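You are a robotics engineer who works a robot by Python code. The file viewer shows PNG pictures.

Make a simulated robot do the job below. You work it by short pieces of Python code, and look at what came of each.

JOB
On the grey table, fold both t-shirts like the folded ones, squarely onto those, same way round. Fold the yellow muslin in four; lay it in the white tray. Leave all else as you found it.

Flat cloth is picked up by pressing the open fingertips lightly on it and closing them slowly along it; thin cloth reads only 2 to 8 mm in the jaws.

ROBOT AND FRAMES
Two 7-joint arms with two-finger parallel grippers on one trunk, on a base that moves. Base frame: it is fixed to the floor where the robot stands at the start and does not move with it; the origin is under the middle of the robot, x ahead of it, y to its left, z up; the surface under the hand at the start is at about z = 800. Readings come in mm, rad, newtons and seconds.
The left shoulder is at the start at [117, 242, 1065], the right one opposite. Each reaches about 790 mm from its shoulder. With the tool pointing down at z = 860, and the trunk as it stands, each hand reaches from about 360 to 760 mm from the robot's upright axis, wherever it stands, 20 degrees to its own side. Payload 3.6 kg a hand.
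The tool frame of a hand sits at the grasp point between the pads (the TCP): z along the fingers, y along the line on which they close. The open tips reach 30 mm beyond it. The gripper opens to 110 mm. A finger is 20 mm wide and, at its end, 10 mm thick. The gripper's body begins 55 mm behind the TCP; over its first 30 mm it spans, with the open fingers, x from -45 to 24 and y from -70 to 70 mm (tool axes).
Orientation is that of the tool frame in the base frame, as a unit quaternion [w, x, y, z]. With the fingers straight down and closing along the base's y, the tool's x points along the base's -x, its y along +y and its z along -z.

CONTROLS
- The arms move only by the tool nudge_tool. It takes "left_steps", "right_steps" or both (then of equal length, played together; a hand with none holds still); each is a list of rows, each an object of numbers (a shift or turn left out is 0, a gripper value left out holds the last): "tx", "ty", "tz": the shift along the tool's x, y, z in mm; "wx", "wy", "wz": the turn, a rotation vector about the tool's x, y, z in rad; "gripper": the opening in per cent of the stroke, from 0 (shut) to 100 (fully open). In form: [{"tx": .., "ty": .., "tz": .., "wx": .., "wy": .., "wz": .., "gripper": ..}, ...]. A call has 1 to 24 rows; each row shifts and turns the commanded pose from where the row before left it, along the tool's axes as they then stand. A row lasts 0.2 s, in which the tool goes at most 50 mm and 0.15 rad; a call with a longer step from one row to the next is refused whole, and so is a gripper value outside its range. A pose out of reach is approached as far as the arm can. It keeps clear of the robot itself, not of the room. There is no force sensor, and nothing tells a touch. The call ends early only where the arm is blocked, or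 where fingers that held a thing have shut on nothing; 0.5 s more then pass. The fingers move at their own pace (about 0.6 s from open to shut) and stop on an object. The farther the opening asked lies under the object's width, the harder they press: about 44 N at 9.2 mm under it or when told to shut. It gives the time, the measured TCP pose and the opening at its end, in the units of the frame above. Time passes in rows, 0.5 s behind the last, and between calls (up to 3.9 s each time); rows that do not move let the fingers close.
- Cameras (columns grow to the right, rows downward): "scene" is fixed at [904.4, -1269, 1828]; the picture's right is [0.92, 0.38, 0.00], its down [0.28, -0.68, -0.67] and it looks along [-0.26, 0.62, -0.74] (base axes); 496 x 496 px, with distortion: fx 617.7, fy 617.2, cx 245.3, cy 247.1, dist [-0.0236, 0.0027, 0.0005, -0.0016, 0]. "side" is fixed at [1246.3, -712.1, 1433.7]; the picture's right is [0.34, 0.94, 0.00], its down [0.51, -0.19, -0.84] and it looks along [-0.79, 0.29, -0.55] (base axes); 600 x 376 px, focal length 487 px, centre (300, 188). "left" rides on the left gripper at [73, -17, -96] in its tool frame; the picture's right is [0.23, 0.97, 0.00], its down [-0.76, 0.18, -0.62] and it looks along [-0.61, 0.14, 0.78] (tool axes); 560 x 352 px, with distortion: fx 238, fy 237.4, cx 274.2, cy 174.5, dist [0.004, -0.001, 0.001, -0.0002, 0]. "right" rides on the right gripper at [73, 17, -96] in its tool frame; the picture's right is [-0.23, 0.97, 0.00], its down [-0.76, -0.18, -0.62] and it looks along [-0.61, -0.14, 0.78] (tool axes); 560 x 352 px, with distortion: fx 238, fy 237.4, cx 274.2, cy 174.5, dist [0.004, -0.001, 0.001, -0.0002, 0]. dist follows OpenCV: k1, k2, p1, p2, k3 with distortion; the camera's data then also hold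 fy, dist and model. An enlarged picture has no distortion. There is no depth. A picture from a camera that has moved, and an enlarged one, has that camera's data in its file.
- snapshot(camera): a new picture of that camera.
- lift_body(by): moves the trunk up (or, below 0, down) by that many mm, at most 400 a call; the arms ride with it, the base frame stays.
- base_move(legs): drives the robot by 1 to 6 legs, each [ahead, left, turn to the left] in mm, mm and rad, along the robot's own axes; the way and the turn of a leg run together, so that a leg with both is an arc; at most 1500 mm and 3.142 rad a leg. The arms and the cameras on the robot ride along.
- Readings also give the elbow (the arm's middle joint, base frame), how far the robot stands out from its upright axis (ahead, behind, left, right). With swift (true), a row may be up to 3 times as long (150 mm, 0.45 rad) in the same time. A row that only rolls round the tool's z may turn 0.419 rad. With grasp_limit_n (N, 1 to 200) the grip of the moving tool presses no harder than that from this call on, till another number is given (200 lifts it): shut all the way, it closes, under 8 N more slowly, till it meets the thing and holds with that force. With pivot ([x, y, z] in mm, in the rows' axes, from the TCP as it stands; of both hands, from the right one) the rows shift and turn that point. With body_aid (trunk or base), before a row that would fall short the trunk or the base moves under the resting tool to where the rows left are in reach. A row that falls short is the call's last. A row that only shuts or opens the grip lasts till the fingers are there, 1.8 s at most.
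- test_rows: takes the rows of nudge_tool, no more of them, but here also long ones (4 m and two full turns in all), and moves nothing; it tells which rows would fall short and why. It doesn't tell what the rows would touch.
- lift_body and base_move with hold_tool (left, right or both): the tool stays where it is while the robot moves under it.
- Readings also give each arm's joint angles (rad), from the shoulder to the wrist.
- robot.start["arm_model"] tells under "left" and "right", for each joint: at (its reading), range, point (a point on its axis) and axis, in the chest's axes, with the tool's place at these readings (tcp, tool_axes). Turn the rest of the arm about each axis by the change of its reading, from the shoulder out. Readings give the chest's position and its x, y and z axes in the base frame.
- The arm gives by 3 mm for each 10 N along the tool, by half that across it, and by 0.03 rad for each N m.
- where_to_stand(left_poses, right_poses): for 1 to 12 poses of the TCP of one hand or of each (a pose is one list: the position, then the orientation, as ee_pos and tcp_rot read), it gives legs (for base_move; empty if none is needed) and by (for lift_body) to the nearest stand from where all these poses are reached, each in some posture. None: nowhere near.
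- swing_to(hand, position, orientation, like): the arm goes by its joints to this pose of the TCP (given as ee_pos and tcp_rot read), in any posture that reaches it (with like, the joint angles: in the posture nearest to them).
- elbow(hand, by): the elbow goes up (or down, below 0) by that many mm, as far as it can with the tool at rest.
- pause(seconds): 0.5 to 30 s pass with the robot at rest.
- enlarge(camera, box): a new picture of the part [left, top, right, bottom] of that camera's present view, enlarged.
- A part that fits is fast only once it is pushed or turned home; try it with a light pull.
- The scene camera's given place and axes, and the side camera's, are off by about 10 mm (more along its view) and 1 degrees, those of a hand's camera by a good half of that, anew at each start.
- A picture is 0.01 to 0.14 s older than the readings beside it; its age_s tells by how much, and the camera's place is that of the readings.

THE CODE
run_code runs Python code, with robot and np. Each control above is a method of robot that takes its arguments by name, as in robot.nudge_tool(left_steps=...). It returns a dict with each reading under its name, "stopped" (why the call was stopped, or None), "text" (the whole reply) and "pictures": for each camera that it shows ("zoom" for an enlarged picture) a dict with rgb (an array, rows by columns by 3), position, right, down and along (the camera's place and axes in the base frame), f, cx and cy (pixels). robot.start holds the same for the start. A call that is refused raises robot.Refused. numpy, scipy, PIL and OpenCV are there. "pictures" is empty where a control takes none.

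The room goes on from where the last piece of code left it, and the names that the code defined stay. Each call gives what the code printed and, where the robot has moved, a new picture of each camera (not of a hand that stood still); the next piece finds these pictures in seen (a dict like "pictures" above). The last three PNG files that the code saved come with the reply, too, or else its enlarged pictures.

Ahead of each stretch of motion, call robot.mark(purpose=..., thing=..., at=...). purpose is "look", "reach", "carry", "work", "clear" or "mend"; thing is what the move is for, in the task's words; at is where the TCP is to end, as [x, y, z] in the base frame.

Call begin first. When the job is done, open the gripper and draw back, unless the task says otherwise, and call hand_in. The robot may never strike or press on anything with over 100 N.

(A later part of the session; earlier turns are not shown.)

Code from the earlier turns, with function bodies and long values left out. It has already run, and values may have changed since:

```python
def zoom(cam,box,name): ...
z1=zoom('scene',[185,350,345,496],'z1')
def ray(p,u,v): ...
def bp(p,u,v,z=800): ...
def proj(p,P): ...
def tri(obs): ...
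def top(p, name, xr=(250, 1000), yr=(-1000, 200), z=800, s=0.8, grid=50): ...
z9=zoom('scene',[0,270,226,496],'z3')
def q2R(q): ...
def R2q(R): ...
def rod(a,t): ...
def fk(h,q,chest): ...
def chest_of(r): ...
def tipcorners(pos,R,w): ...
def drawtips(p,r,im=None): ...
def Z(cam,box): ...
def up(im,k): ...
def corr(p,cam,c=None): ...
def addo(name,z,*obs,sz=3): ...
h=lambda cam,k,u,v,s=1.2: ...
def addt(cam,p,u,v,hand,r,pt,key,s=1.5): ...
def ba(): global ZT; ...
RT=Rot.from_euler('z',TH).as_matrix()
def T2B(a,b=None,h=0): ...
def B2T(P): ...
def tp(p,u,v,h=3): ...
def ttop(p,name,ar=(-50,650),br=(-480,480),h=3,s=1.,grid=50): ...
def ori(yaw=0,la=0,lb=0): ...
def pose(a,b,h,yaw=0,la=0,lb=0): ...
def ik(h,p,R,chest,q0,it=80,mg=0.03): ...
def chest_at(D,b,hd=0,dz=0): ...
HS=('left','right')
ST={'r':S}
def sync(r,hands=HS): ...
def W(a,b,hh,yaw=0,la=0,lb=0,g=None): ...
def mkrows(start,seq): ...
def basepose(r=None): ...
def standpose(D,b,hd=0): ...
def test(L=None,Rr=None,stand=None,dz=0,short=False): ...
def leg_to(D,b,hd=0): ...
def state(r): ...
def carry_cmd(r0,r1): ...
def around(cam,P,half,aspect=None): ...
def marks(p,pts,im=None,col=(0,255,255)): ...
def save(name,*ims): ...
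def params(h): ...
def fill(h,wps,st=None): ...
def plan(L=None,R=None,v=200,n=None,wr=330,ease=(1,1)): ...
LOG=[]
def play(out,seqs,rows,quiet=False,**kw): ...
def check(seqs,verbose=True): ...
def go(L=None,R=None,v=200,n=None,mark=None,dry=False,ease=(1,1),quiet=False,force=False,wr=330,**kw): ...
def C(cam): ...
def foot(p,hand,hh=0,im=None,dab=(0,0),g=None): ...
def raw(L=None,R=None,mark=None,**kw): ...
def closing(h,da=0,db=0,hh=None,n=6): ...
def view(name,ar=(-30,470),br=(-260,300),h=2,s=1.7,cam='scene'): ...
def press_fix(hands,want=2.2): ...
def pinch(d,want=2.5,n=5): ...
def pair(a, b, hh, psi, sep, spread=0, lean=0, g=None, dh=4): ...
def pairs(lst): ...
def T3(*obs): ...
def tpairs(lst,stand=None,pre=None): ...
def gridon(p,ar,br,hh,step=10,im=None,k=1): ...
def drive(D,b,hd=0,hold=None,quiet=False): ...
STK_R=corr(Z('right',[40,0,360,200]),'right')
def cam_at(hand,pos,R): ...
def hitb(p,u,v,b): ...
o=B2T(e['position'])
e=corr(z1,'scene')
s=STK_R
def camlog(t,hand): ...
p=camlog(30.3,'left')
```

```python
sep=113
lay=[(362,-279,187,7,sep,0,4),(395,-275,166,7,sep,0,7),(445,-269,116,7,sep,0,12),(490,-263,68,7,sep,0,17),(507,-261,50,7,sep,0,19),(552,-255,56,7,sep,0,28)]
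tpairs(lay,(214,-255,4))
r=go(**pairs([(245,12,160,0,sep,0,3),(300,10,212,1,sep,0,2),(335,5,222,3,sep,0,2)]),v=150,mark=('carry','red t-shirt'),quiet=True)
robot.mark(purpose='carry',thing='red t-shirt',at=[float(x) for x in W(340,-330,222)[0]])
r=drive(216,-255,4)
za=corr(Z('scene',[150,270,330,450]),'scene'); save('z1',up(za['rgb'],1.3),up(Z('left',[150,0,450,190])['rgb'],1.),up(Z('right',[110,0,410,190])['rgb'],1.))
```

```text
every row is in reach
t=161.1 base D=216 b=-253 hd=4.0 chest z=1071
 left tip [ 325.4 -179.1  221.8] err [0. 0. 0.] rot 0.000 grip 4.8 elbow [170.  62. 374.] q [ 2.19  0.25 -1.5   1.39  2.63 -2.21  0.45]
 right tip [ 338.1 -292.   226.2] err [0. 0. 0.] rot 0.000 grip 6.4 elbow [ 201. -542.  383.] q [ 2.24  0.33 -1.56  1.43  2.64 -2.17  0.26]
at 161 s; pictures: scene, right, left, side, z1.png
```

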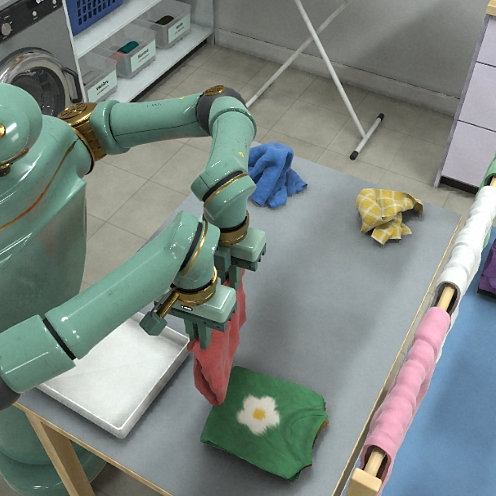

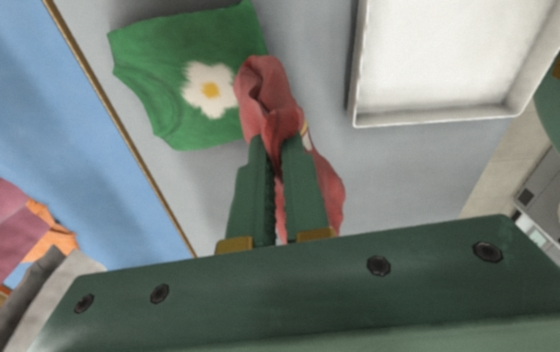

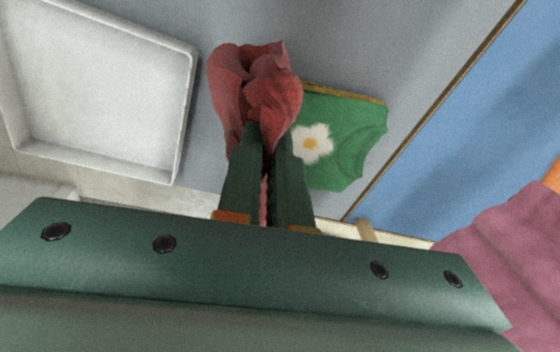

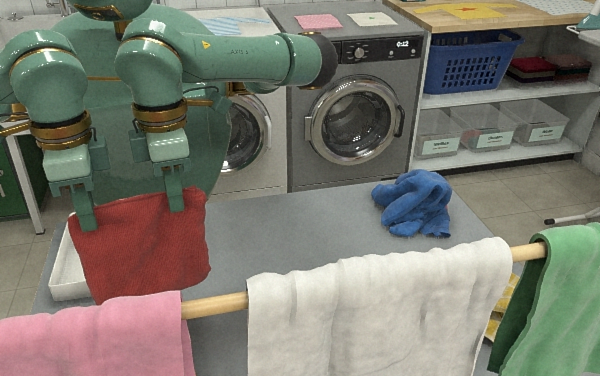

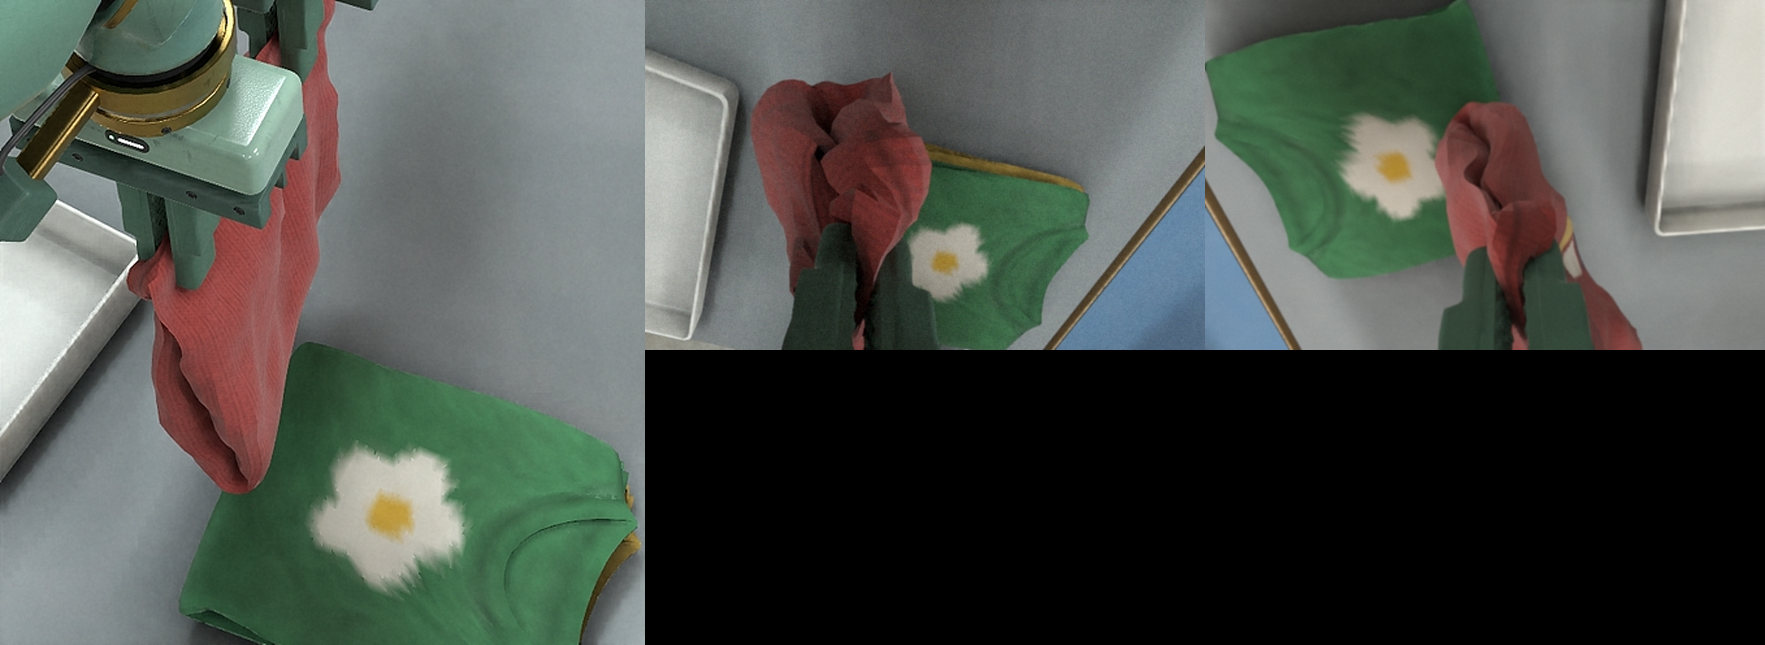

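```python
zb=corr(Z('side',[40,170,260,320]),'side'); zr=corr(Z('right',[190,30,400,250]),'right'); zl=corr(Z('left',[170,20,350,200]),'left')
save('z1',up(zb['rgb'],1.5)); save('z2',up(zl['rgb'],1.5),up(zr['rgb'],1.5))
print('bottom R',T3((za,243/1.3,490/1.3),(C('right'),252,58)))
def hita(p,u,v,a):
    d=ray(p,u,v)@RT; o=B2T(p['position']); return (o+d*(a-o[0])/d[0]).round(0)
ps=C('side'); print([hita(ps,u,v,335).tolist() for u,v in [(68,220),(85,280),(97,303),(205,190),(210,265),(205,278),(90,231),(176,211)]])
```

```text
bottom R (array([ 372., -297.,   51.]), [[0.0, -0.0], [0.0, -0.0]])
[[335.0, -319.0, 232.0], [335.0, -323.0, 119.0], [335.0, -317.0, 68.0], [335.0, -129.0, 253.0], [335.0, -136.0, 111.0], [335.0, -147.0, 85.0], [335.0, -295.0, 209.0], [335.0, -174.0, 223.0]]
at 163 s; pictures: z1.png, z2.png
```

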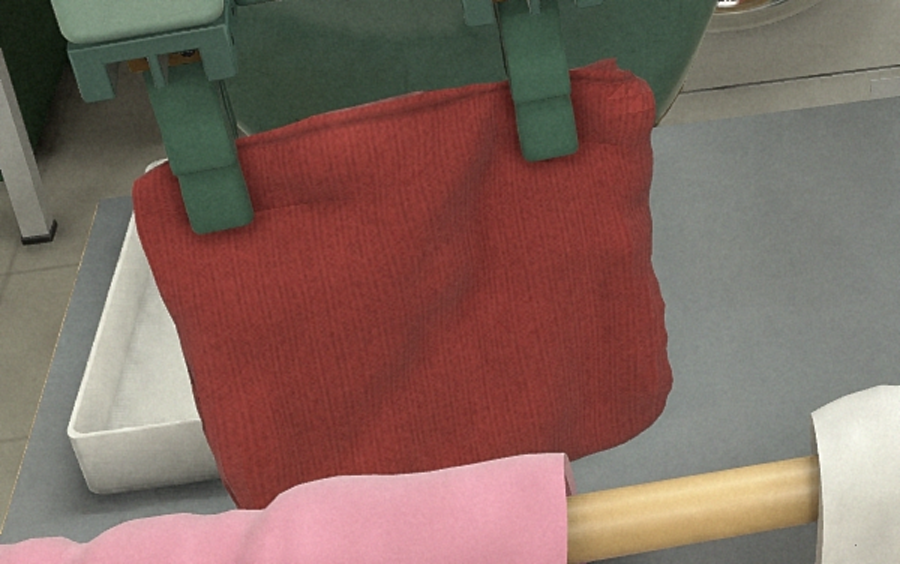

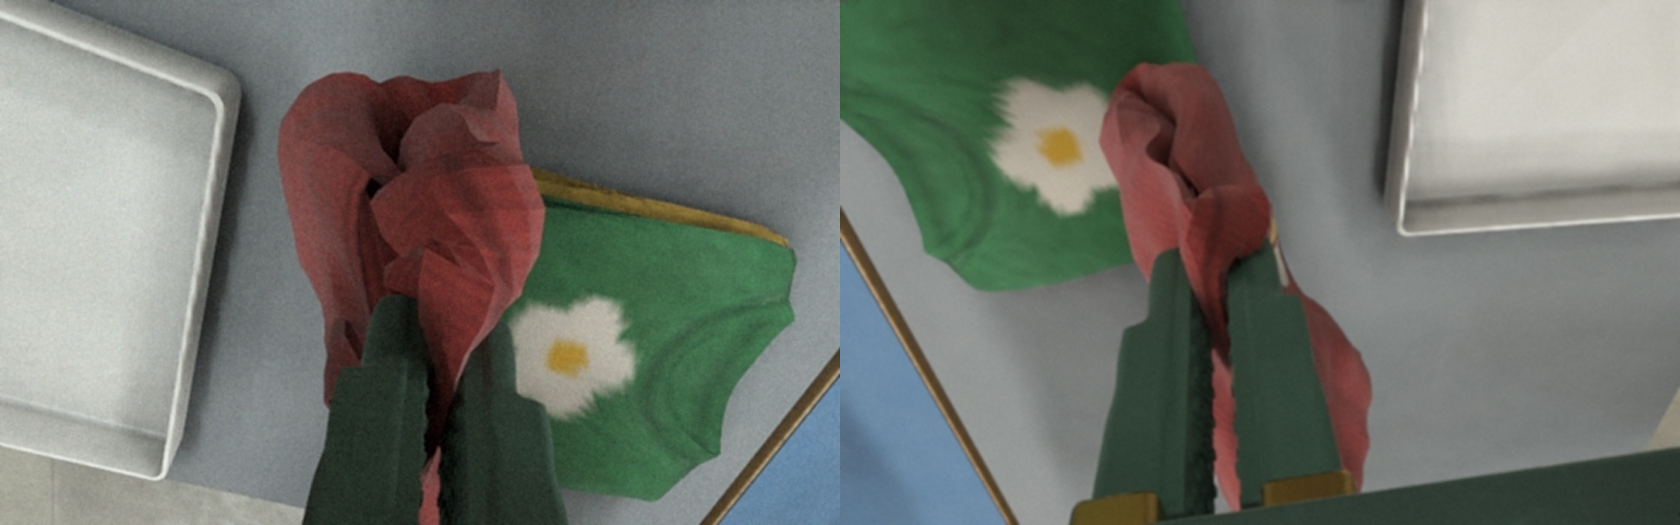

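```python
ax=lambda a:-276.5+0.123*(a-358)-12
lay=[(326,ax(326),220,7,sep,0,2),(333,ax(333),198,7,sep,0,3),(398,ax(398),183,7,sep,0,7),(438,ax(438),146,7,sep,0,11),(480,ax(480),94,7,sep,0,15),(512,ax(512),52,7,sep,0,18)]
r=go(**pairs(lay),v=130,mark=('carry','red t-shirt'))
z=view('t1',ar=(310,600),br=(-400,-130),h=42,s=2); save('z1',up(Z('scene',[180,330,360,496])['rgb'],1.3),up(Z('left',[20,30,330,240])['rgb'],1.),up(Z('right',[230,30,540,240])['rgb'],1.))
```

```text
15 rows
t=166.8 base D=216 b=-253 hd=4.0 chest z=1071
 left tip [ 505.4 -212.4   53.1] err [0.4 1.3 1.1] rot 0.006 grip 4.8 elbow [191. -69. 258.] q [ 1.81 -0.18 -1.47  0.54  1.73 -1.64 -0.3 ]
 right tip [ 518.5 -324.4   55.9] err [-0.3  1.3 -0. ] rot 0.004 grip 6.4 elbow [ 227. -514.  248.] q [ 1.77  0.24 -1.41  0.97  1.75 -1.69 -0.39]
at 167 s; pictures: scene, right, left, side, t1.png, z1.png
```

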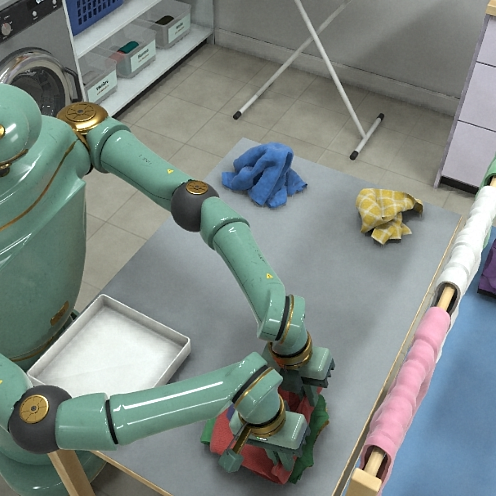

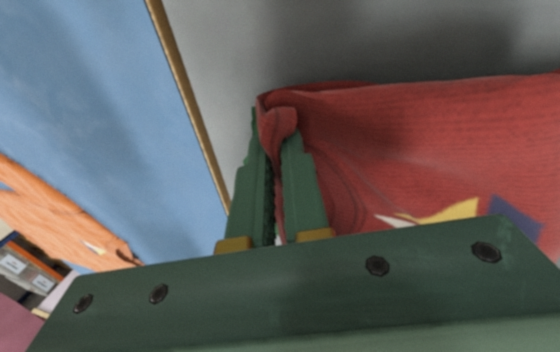

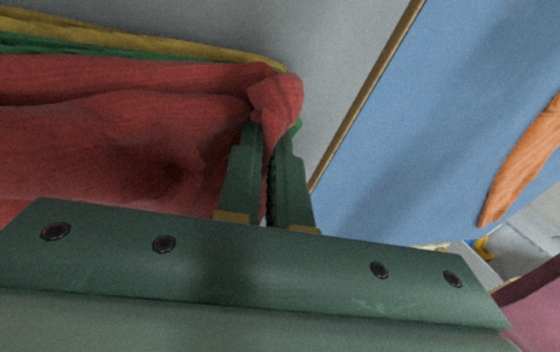

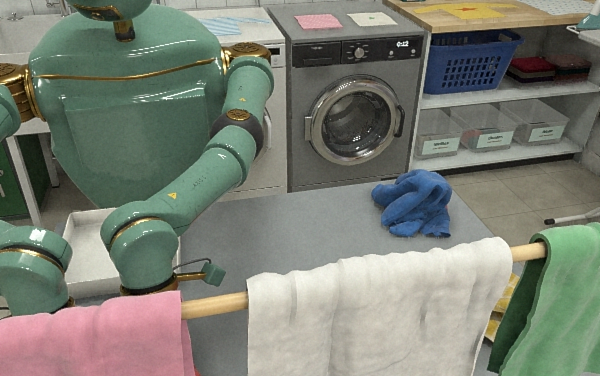

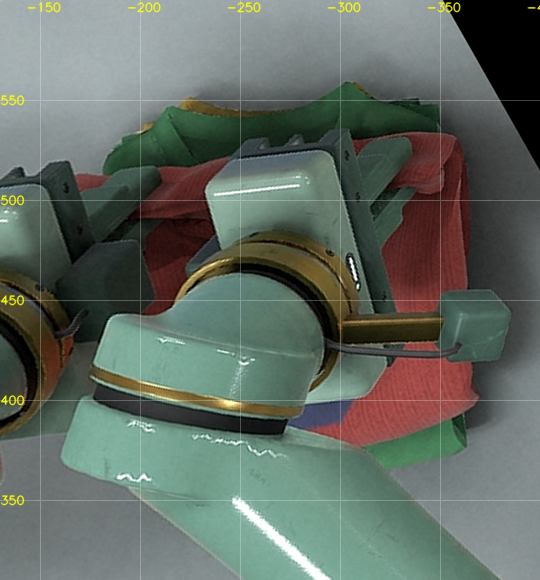

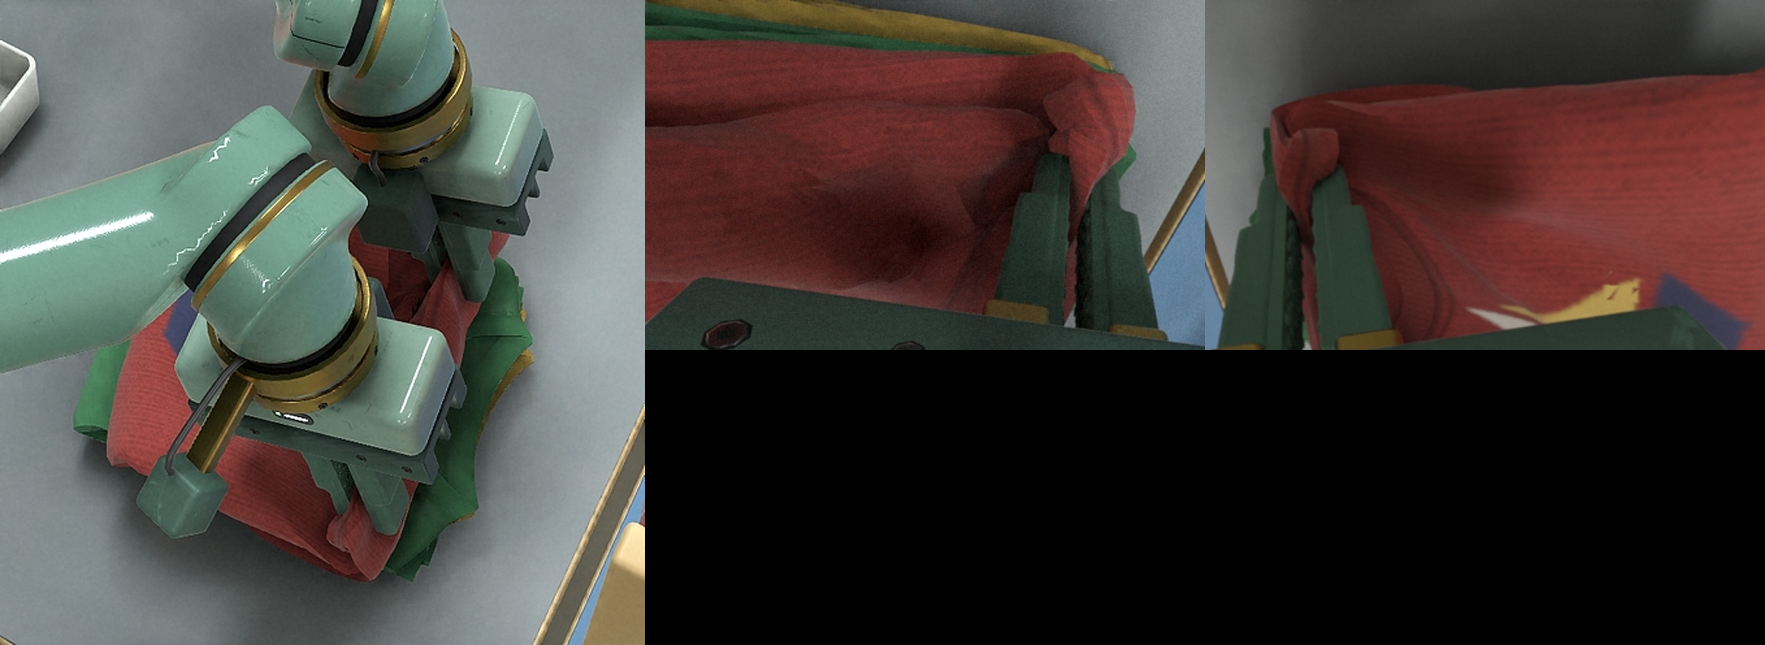

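```python
r=go(**pairs([(482,ax(482)+2,94,7,sep,0,15),(440,ax(440)+4,146,7,sep,0,10)]),v=130,mark=('mend','red t-shirt'))
zl=corr(Z('left',[60,0,380,200]),'left'); zr=corr(Z('right',[190,0,510,200]),'right')
save('z2',gridon(zl,(330,550),(-380,-150),38,k=1.4),gridon(zr,(330,550),(-380,-150),42,k=1.4))
```

```text
7 rows
t=169.4 base D=216 b=-253 hd=4.0 chest z=1071
 left tip [ 433.3 -216.3  147.1] err [0.1 1.9 1.1] rot 0.005 grip 4.8 elbow [194. -20. 307.] q [ 1.96 -0.02 -1.4   0.93  2.1  -2.07  0.12]
 right tip [ 446.6 -328.5  150.3] err [-0.4  2.2  0.3] rot 0.005 grip 6.4 elbow [ 221. -544.  305.] q [ 1.96  0.34 -1.42  1.22  2.17 -2.05 -0.07]
at 169 s; pictures: scene, right, left, side, z2.png
```

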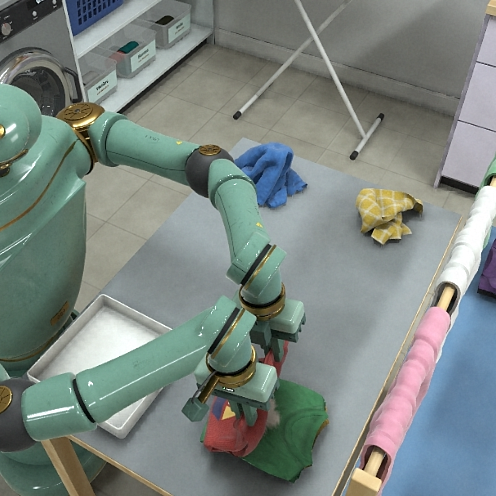

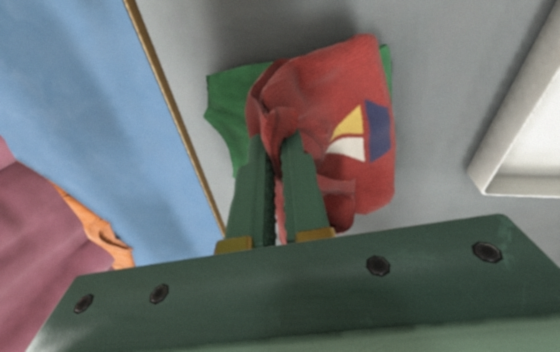

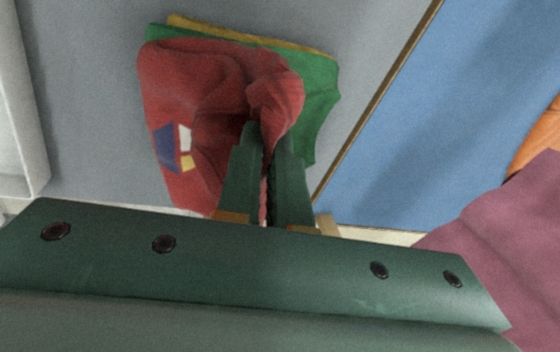

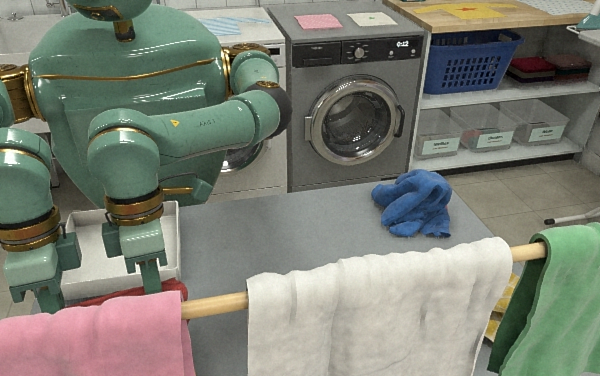

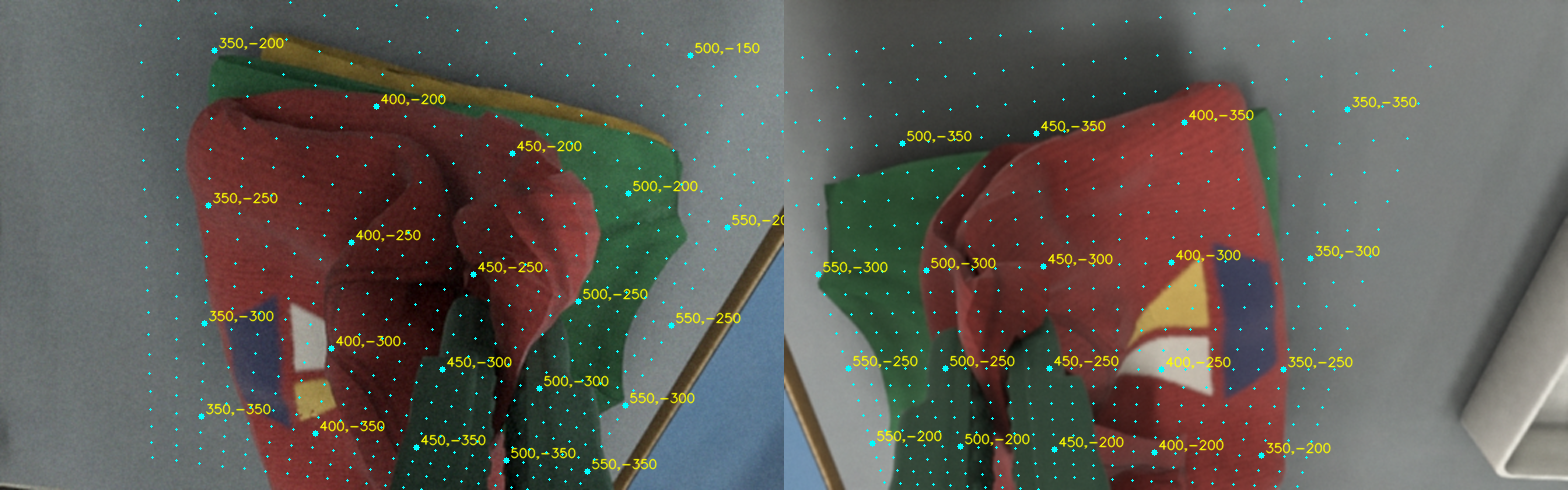

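```python
print(params('left').round(1), params('right').round(1))
ax=lambda a:-276.5+0.123*(a-358)-1
lay=[(392,ax(392)-8,196,7,sep,0,6),(350,ax(350)-3,220,6,sep,0,3),(326,ax(326),214,5,sep,0,2),(334,ax(334),197,5,sep,0,3),(388,ax(388),183,5,sep,0,6),(428,ax(428)-1,146,6,sep,0,10),(468,ax(468)-2,94,6,sep,0,13),(501,ax(501)-3,54,6,sep,0,15)]
r=go(**pairs(lay),v=140,mark=('mend','red t-shirt'))
z=view('t1',ar=(310,600),br=(-400,-130),h=42,s=2); save('z1',up(Z('scene',[180,330,360,496])['rgb'],1.3),up(Z('left',[0,0,330,220])['rgb'],1.),up(Z('right',[230,20,560,240])['rgb'],1.))
```

```text
[ 433.1 -218.3  146.   -83.     9.9    1.2    0. ] [ 446.9 -330.5  150.    97.     9.9    1.2    0. ]
16 rows
t=174.0 base D=216 b=-253 hd=4.0 chest z=1071
 left tip [ 495.5 -204.6   54.9] err [0.5 2.3 0.9] rot 0.007 grip 4.8 elbow [192. -60. 256.] q [ 1.8  -0.15 -1.4   0.57  1.75 -1.73 -0.29]
 right tip [ 506.7 -317.7   58. ] err [-0.   1.6  0. ] rot 0.008 grip 6.4 elbow [ 228. -506.  249.] q [ 1.78  0.22 -1.4   0.96  1.8  -1.76 -0.34]
at 174 s; pictures: scene, right, left, side, t1.png, z1.png
```

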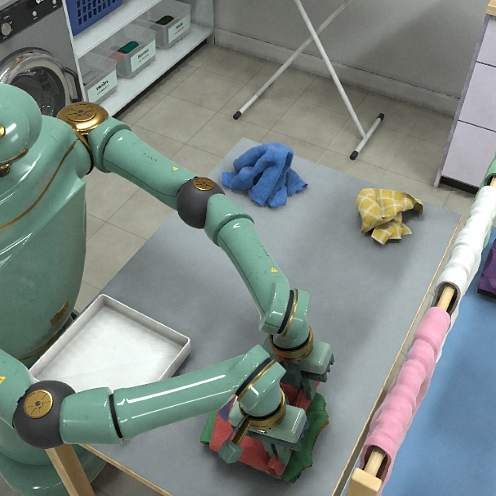

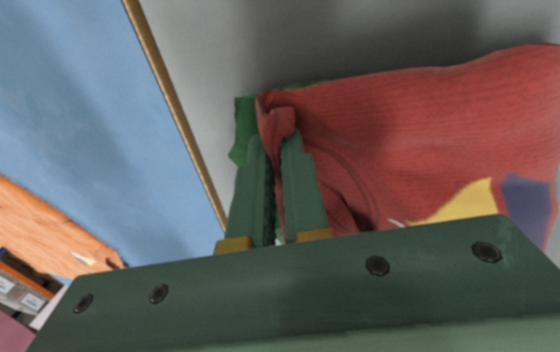

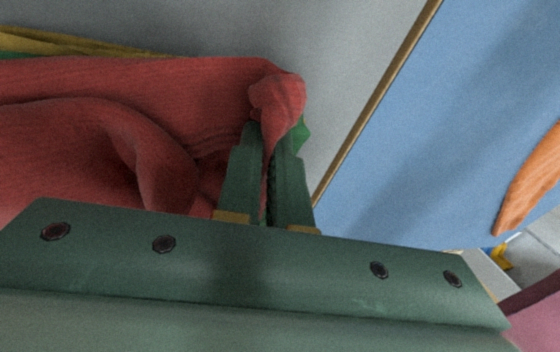

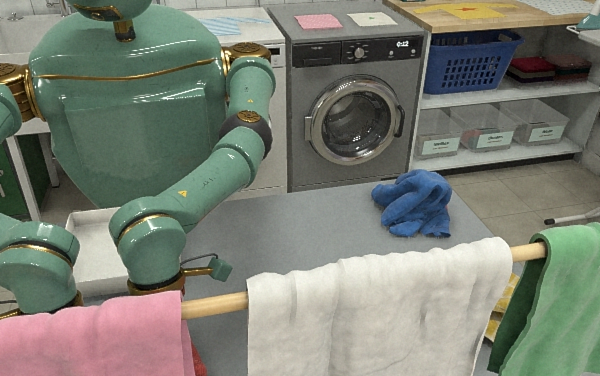

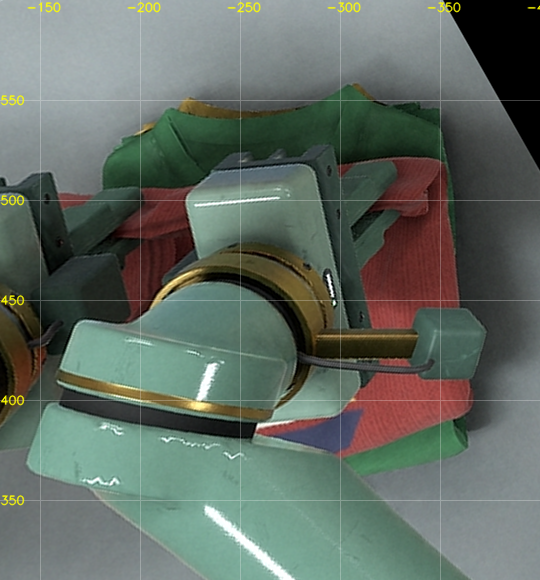

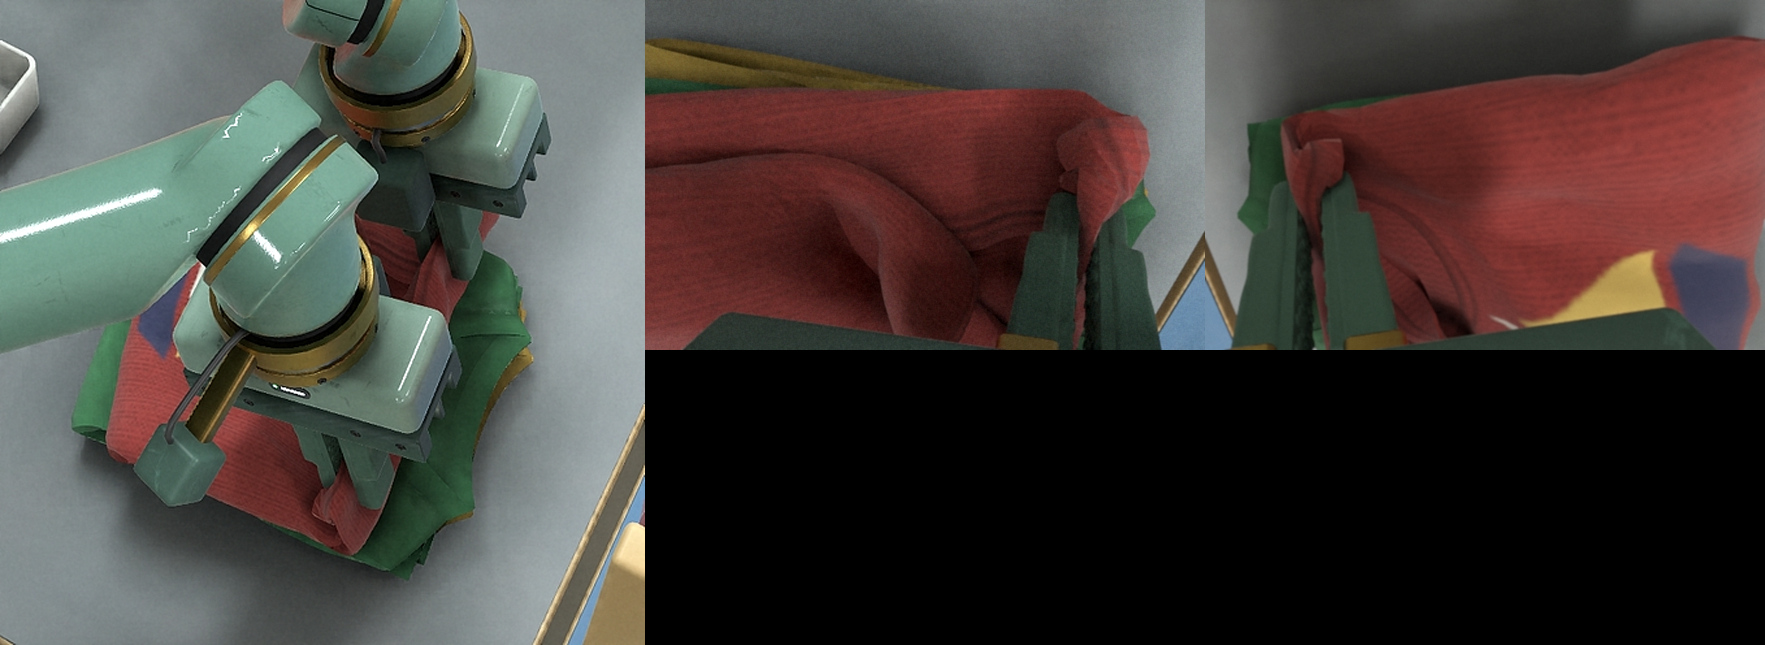

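```python
L=[(495,-210,51),(498,-212,48,None,16,None,14),(504,-211,47,None,17,None,16),(520,-209,46,None,20),(538,-207,47,None,24),(548,-206,68,None,27)]
R=[(507,-322,58),(510,-323,57,None,16,None,16),(516,-322,57,None,17,None,18),(532,-320,57,None,20),(550,-318,59,None,24),(560,-317,80,None,27)]
t=test([W(*x) for x in fill('left',L)[1:]],[W(*x) for x in fill('right',R)[1:]])
if 'fall short' not in t['text']:
    r=raw(L=L,R=R,mark=('clear','red t-shirt'),quiet=True)
    r=go(L=[(530,-200,110,-80,22,0,24),(490,-190,135,-75,12,0,32)],R=[(520,-330,125,95,20,0,24),(400,-390,170,80,8,0,30),(290,-420,175,70,0,0,32)],v=220,ease=(0,1))
    z=view('t1',ar=(310,600),br=(-400,-130),h=42,s=2); za=corr(Z('scene',[185,340,350,496]),'scene'); zl=corr(Z('left',[100,0,420,220]),'left'); save('z1',up(za['rgb'],1.6),up(zl['rgb'],1.5))
```

```text
every row is in reach
Traceback (most recent call last):
  File "code88", line 7, in <module>
    r=go(L=[(530,-200,110,-80,22,0,24),(490,-190,135,-75,12,0,32)],R=[(520,-330,125,95,20,0,24),(400,-390,170,80,8,0,30),(290,-420,175,70,0,0,32)],v=220,ease=(0,1))
  File "code16", line 52, in go
    out,seqs,rows=plan(L,R,v,n,wr,ease)
                  ~~~~^^^^^^^^^^^^^^^^^
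  File "code16", line 20, in plan
    seg=np.max([np.maximum.reduce([np.linalg.norm(np.diff(k[:,:3],axis=0),axis=1),np.radians(np.linalg.norm(np.diff(k[:,3:6],axis=0),axis=1))*wr,np.abs(np.diff(k[:,6]))*.8,np.full(len(k)-1,4.)]) for k in K.values()],axis=0)
ValueError: setting an array element with a sequence. The requested array has an inhomogeneous shape after 1 dimensions. The detected shape was (2,) + inhomogeneous part.
at 177 s; pictures: scene, right, left, side
```

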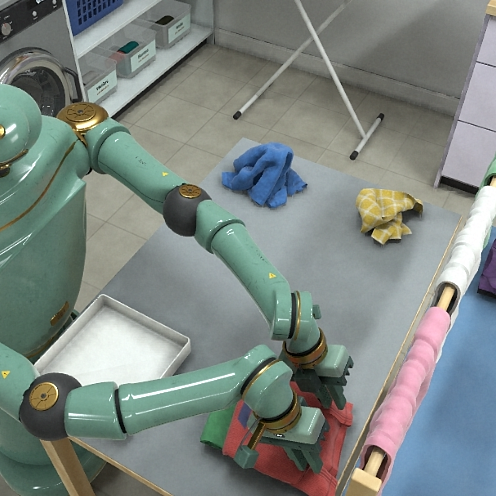

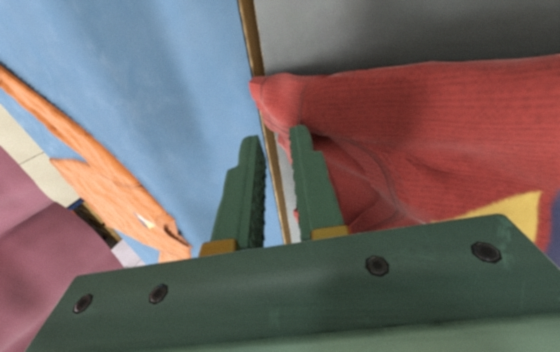

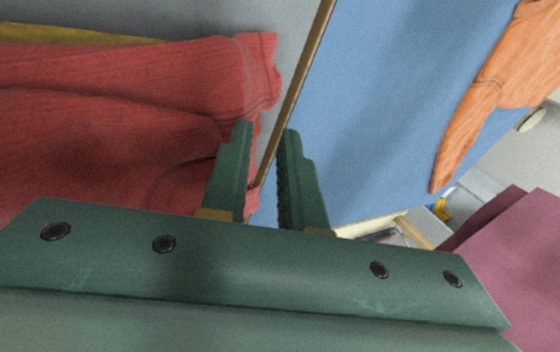

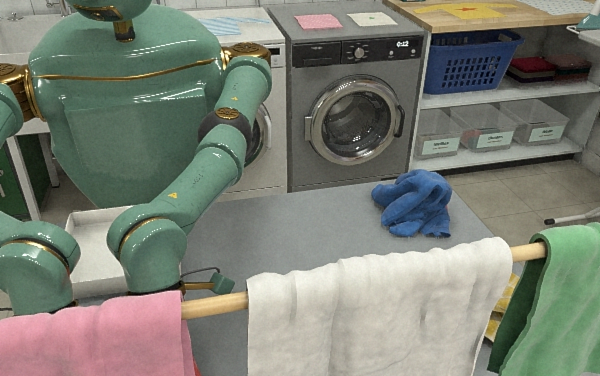

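```python
r=go(L=[(530,-203,105,-80,23,0,24),(470,-205,130,-78,13,0,30),(400,-208,130,-78,5,0,34)],R=[(525,-330,125,95,20,0,24),(420,-390,165,90,8,0,30),(310,-430,170,90,0,0,34)],v=220,mark=('clear','red t-shirt'))
z=view('t1',ar=(310,620),br=(-400,-130),h=42,s=2); za=corr(Z('scene',[185,340,365,496]),'scene'); zl=corr(Z('left',[180,0,520,230]),'left'); save('z1',up(za['rgb'],1.6),up(zl['rgb'],1.5))
```

```text
9 rows
t=179.1 base D=216 b=-253 hd=4.0 chest z=1070
 left tip [ 400.8 -205.6  130.7] err [0.6 2.4 0.7] rot 0.006 grip 32.0 elbow [195.  10. 294.] q [ 1.92  0.08 -1.39  1.1   2.21 -2.13  0.33]
 right tip [ 309.5 -428.5  169.6] err [-0.7  1.5 -0.4] rot 0.006 grip 32.0 elbow [ 161. -671.  331.] q [ 2.12  0.78 -1.53  1.82  2.58 -2.18  0.32]
at 179 s; pictures: scene, right, left, side, t1.png, z1.png
```

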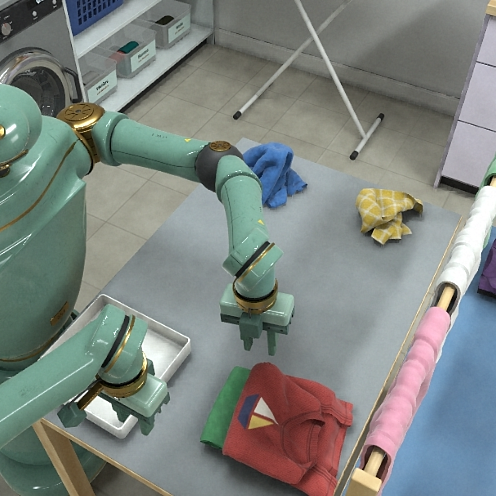

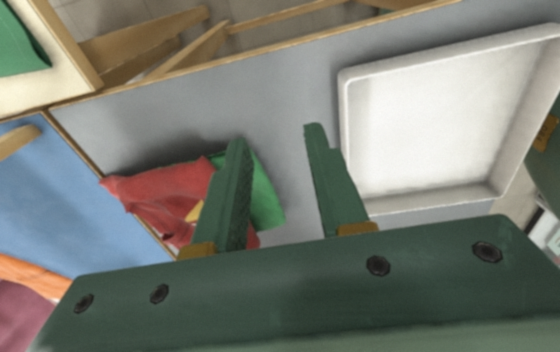

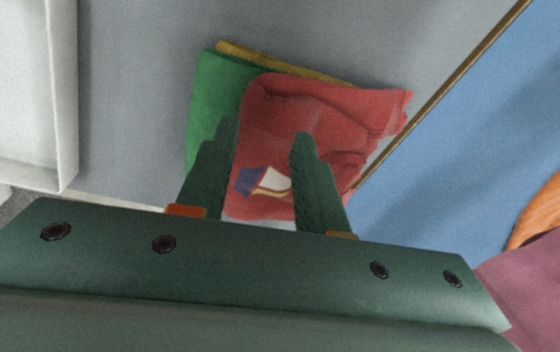

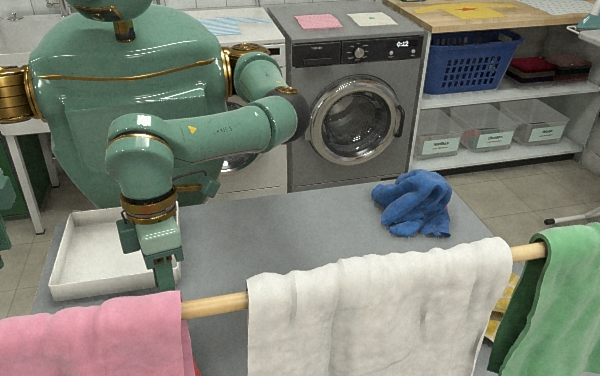

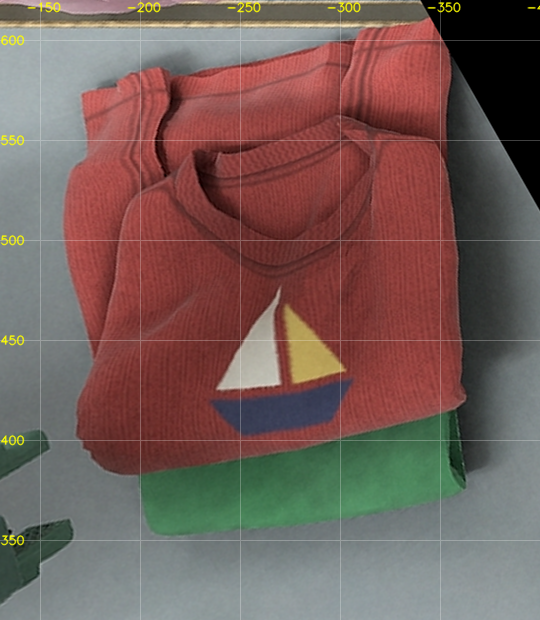

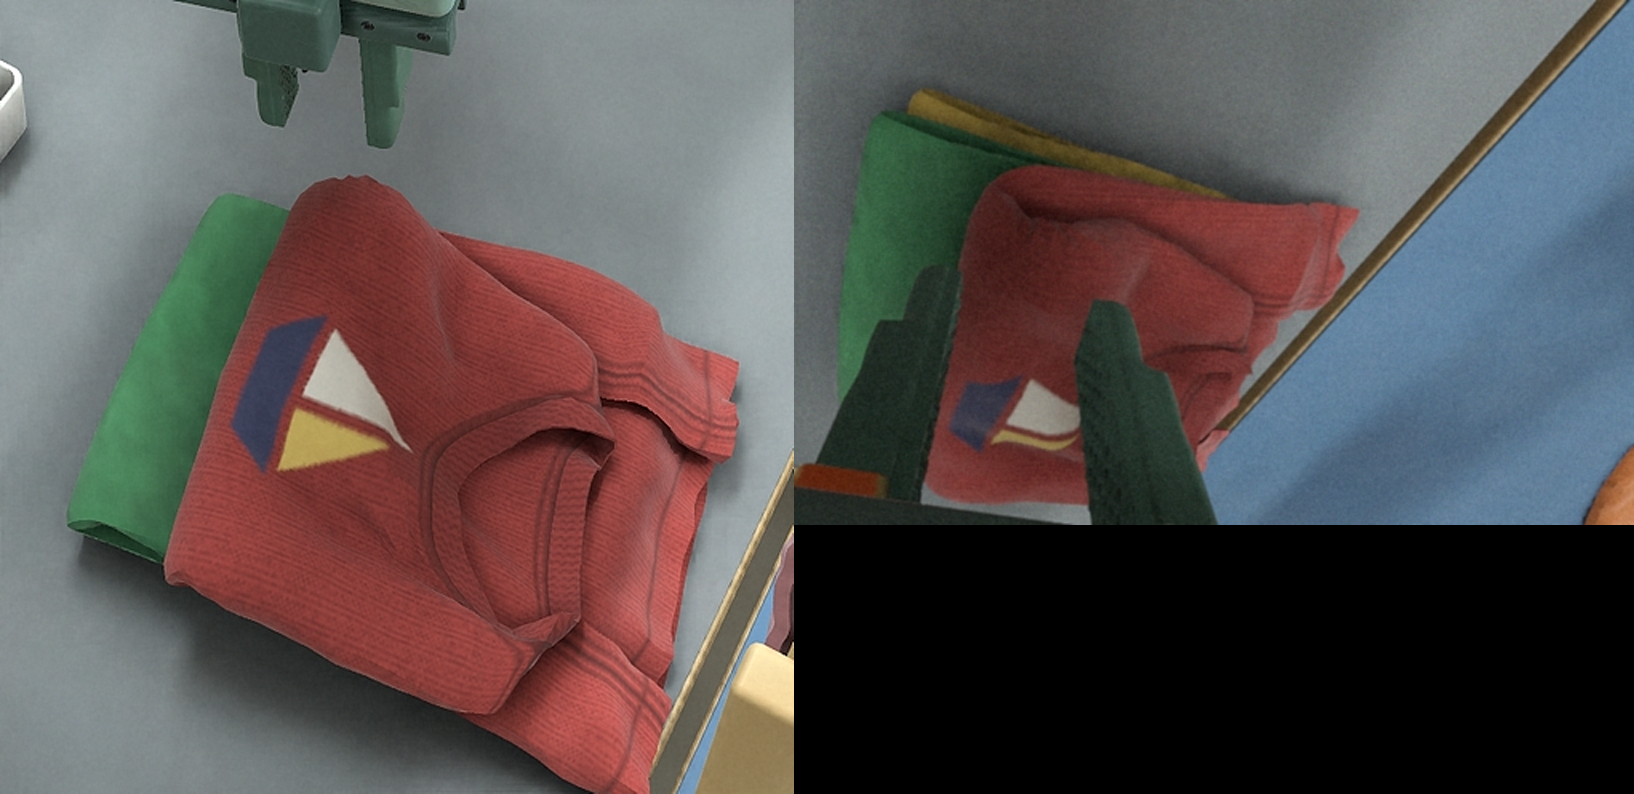

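```python
r=go(L=[(402,-210,110,-80,2,0,38),(404,-214,85,-80,0,0,42)],R=[(390,-375,135,96,0,0,38),(425,-334,90,100,0,0,42)],v=200,mark=('mend','red t-shirt'))
zl=corr(Z('left',[130,30,420,215]),'left'); zr=corr(Z('right',[140,30,430,215]),'right')
save('z2',gridon(zl,(330,500),(-350,-150),45,k=1.5),gridon(zr,(330,500),(-400,-200),50,k=1.5))
```

```text
7 rows
t=181.0 base D=216 b=-253 hd=4.0 chest z=1070
 left tip [ 404.3 -211.8   86. ] err [0.2 2.2 1. ] rot 0.003 grip 41.2 elbow [197. -12. 269.] q [ 1.84  0.   -1.39  0.95  2.18 -2.12  0.2 ]
 right tip [ 424.  -332.5   89. ] err [-1.   1.7 -1. ] rot 0.008 grip 41.2 elbow [ 224. -539.  273.] q [ 1.86  0.32 -1.44  1.17  2.24 -2.11 -0.11]
at 181 s; pictures: scene, right, left, side, z2.png
```

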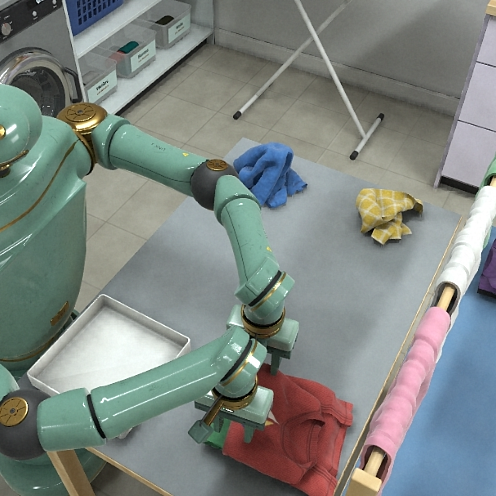

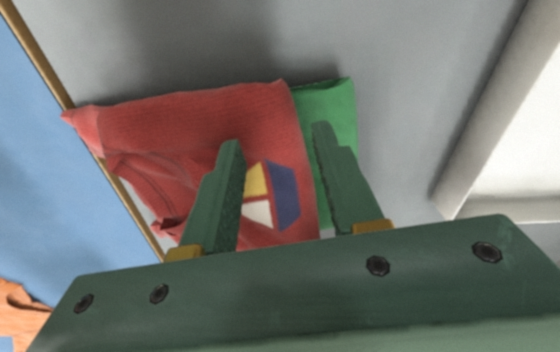

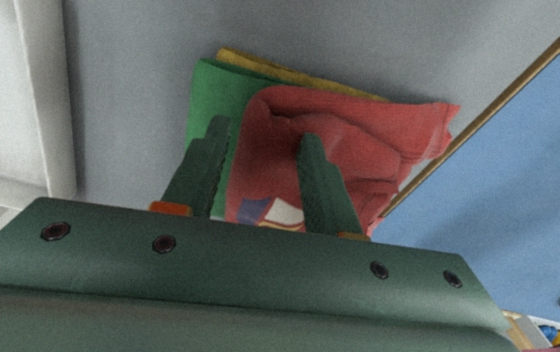

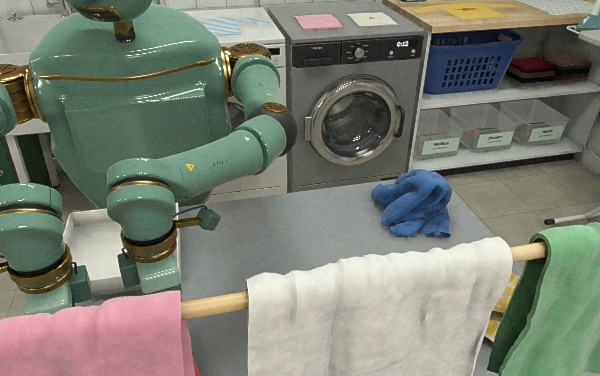

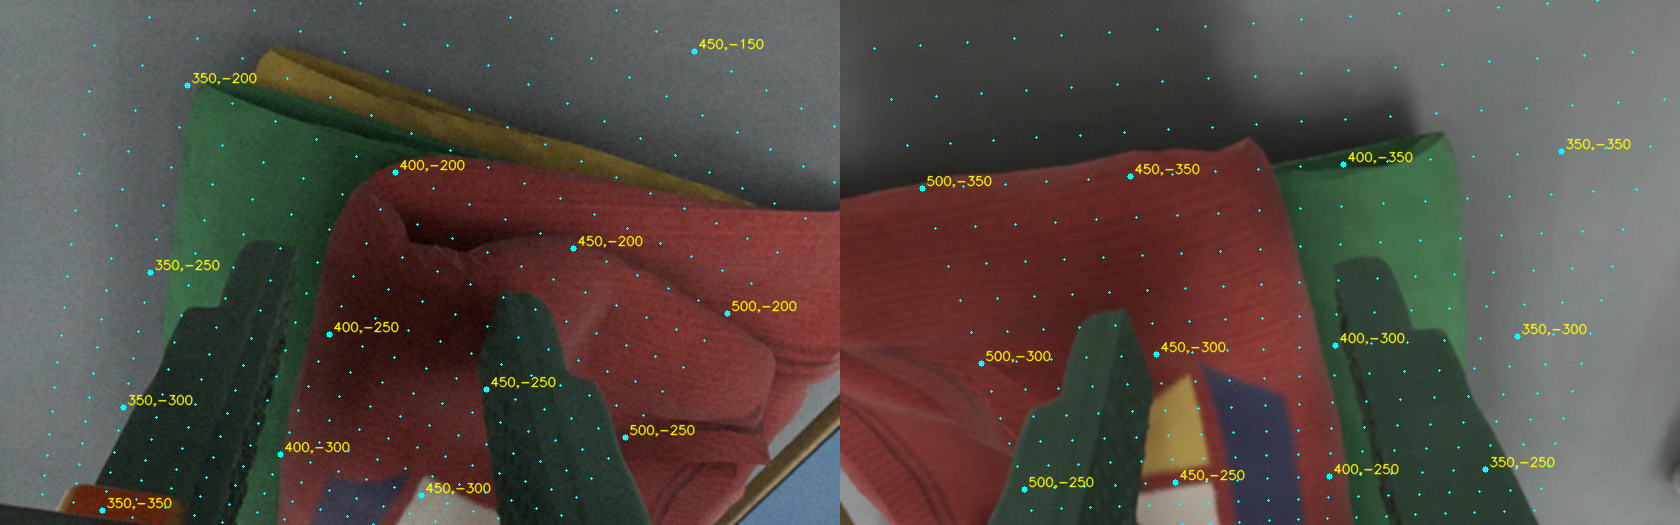

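```python
r=go(L=[(408,-224,62),(408,-224,36)],R=[(430,-335,66),(430,-335,42)],v=90,mark=('mend','red t-shirt'),quiet=True); print(press_fix(HS))
r=raw(L=closing('left',13,2,36,6),R=closing('right',13,2,42,6))
zl=Z('left',[150,45,400,202]); zr=Z('right',[160,45,410,202]); save('z2',zl['rgb'],zr['rgb'])
```

```text
{'left': (np.float64(1.7999999999999545), np.float64(35.59999999999995)), 'right': (np.float64(1.1000000000000227), np.float64(40.90000000000002))}
7 rows
t=184.2 base D=216 b=-253 hd=4.0 chest z=1070
 left tip [ 420.9 -220.2   37.1] err [-0.2  2.   1.1] rot 0.007 grip 7.2 elbow [195. -38. 242.] q [ 1.75 -0.08 -1.38  0.78  2.03 -2.01  0.04]
 right tip [ 442.6 -331.7   42.3] err [-0.5  1.3  0.3] rot 0.005 grip 8.8 elbow [ 227. -524.  244.] q [ 1.76  0.27 -1.41  1.05  2.1  -2.02 -0.24]
at 184 s; pictures: scene, right, left, side, z2.png
```

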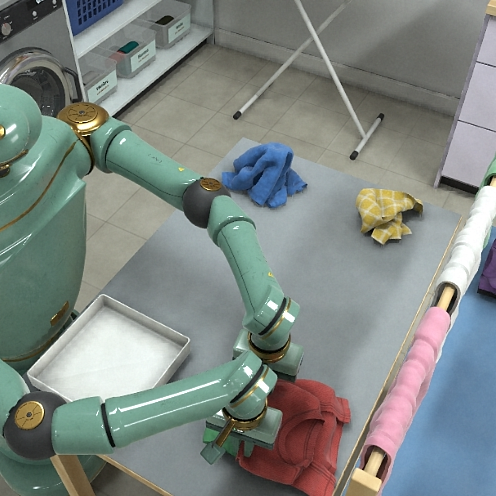

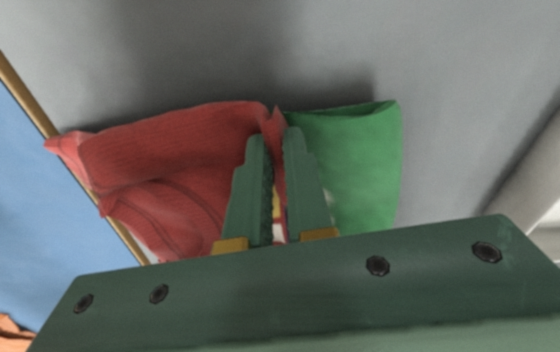

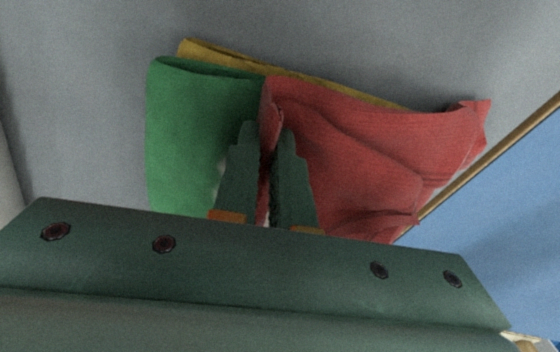

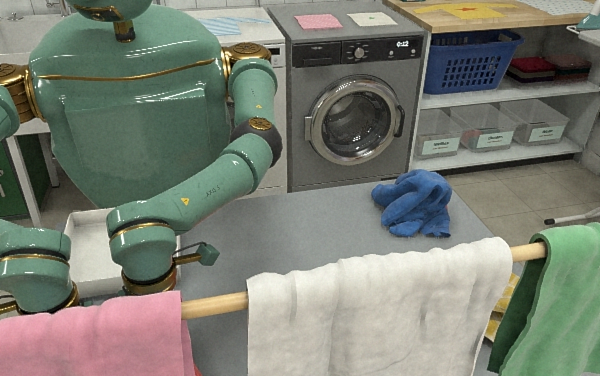

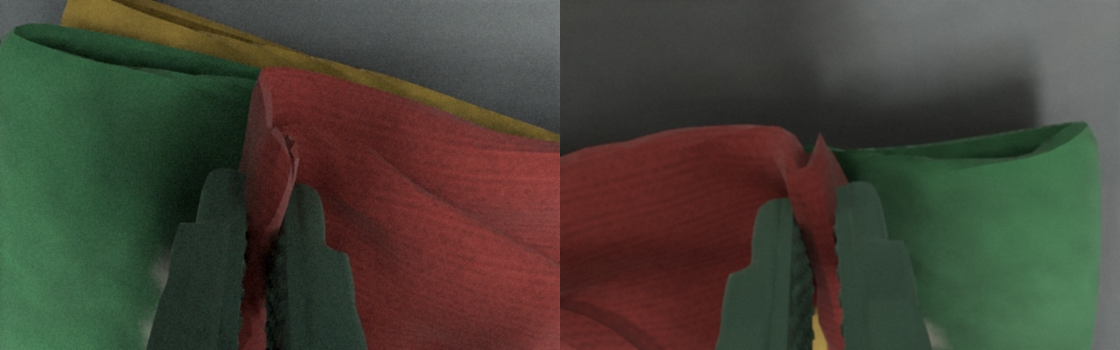

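```python
r=go(L=[(416,-222,48,-80,5),(368,-227,50,-81,25,4)],R=[(438,-333,54,100,5),(385,-338,56,99,25,4)],v=90,mark=('mend','red t-shirt'))
z=view('t1',ar=(310,620),br=(-400,-130),h=42,s=2); za=corr(Z('scene',[185,340,365,496]),'scene'); save('z1',up(za['rgb'],1.4),up(Z('left',[160,20,520,246])['rgb'],1.2))
```

```text
10 rows
t=190.5 base D=216 b=-253 hd=4.0 chest z=1071
 left tip [ 368.7 -225.2   50.7] err [0.8 1.8 0.8] rot 0.006 grip 7.2 elbow [193.  38. 250.] q [ 1.79  0.17 -1.56  1.61  1.69 -1.9   0.58]
 right tip [ 384.7 -336.5   55.9] err [-0.3  1.5 -0.1] rot 0.003 grip 8.4 elbow [ 195. -624.  233.] q [ 1.7   0.61 -1.43  1.89  1.63 -1.8   0.17]
at 191 s; pictures: scene, right, left, side, t1.png, z1.png
```

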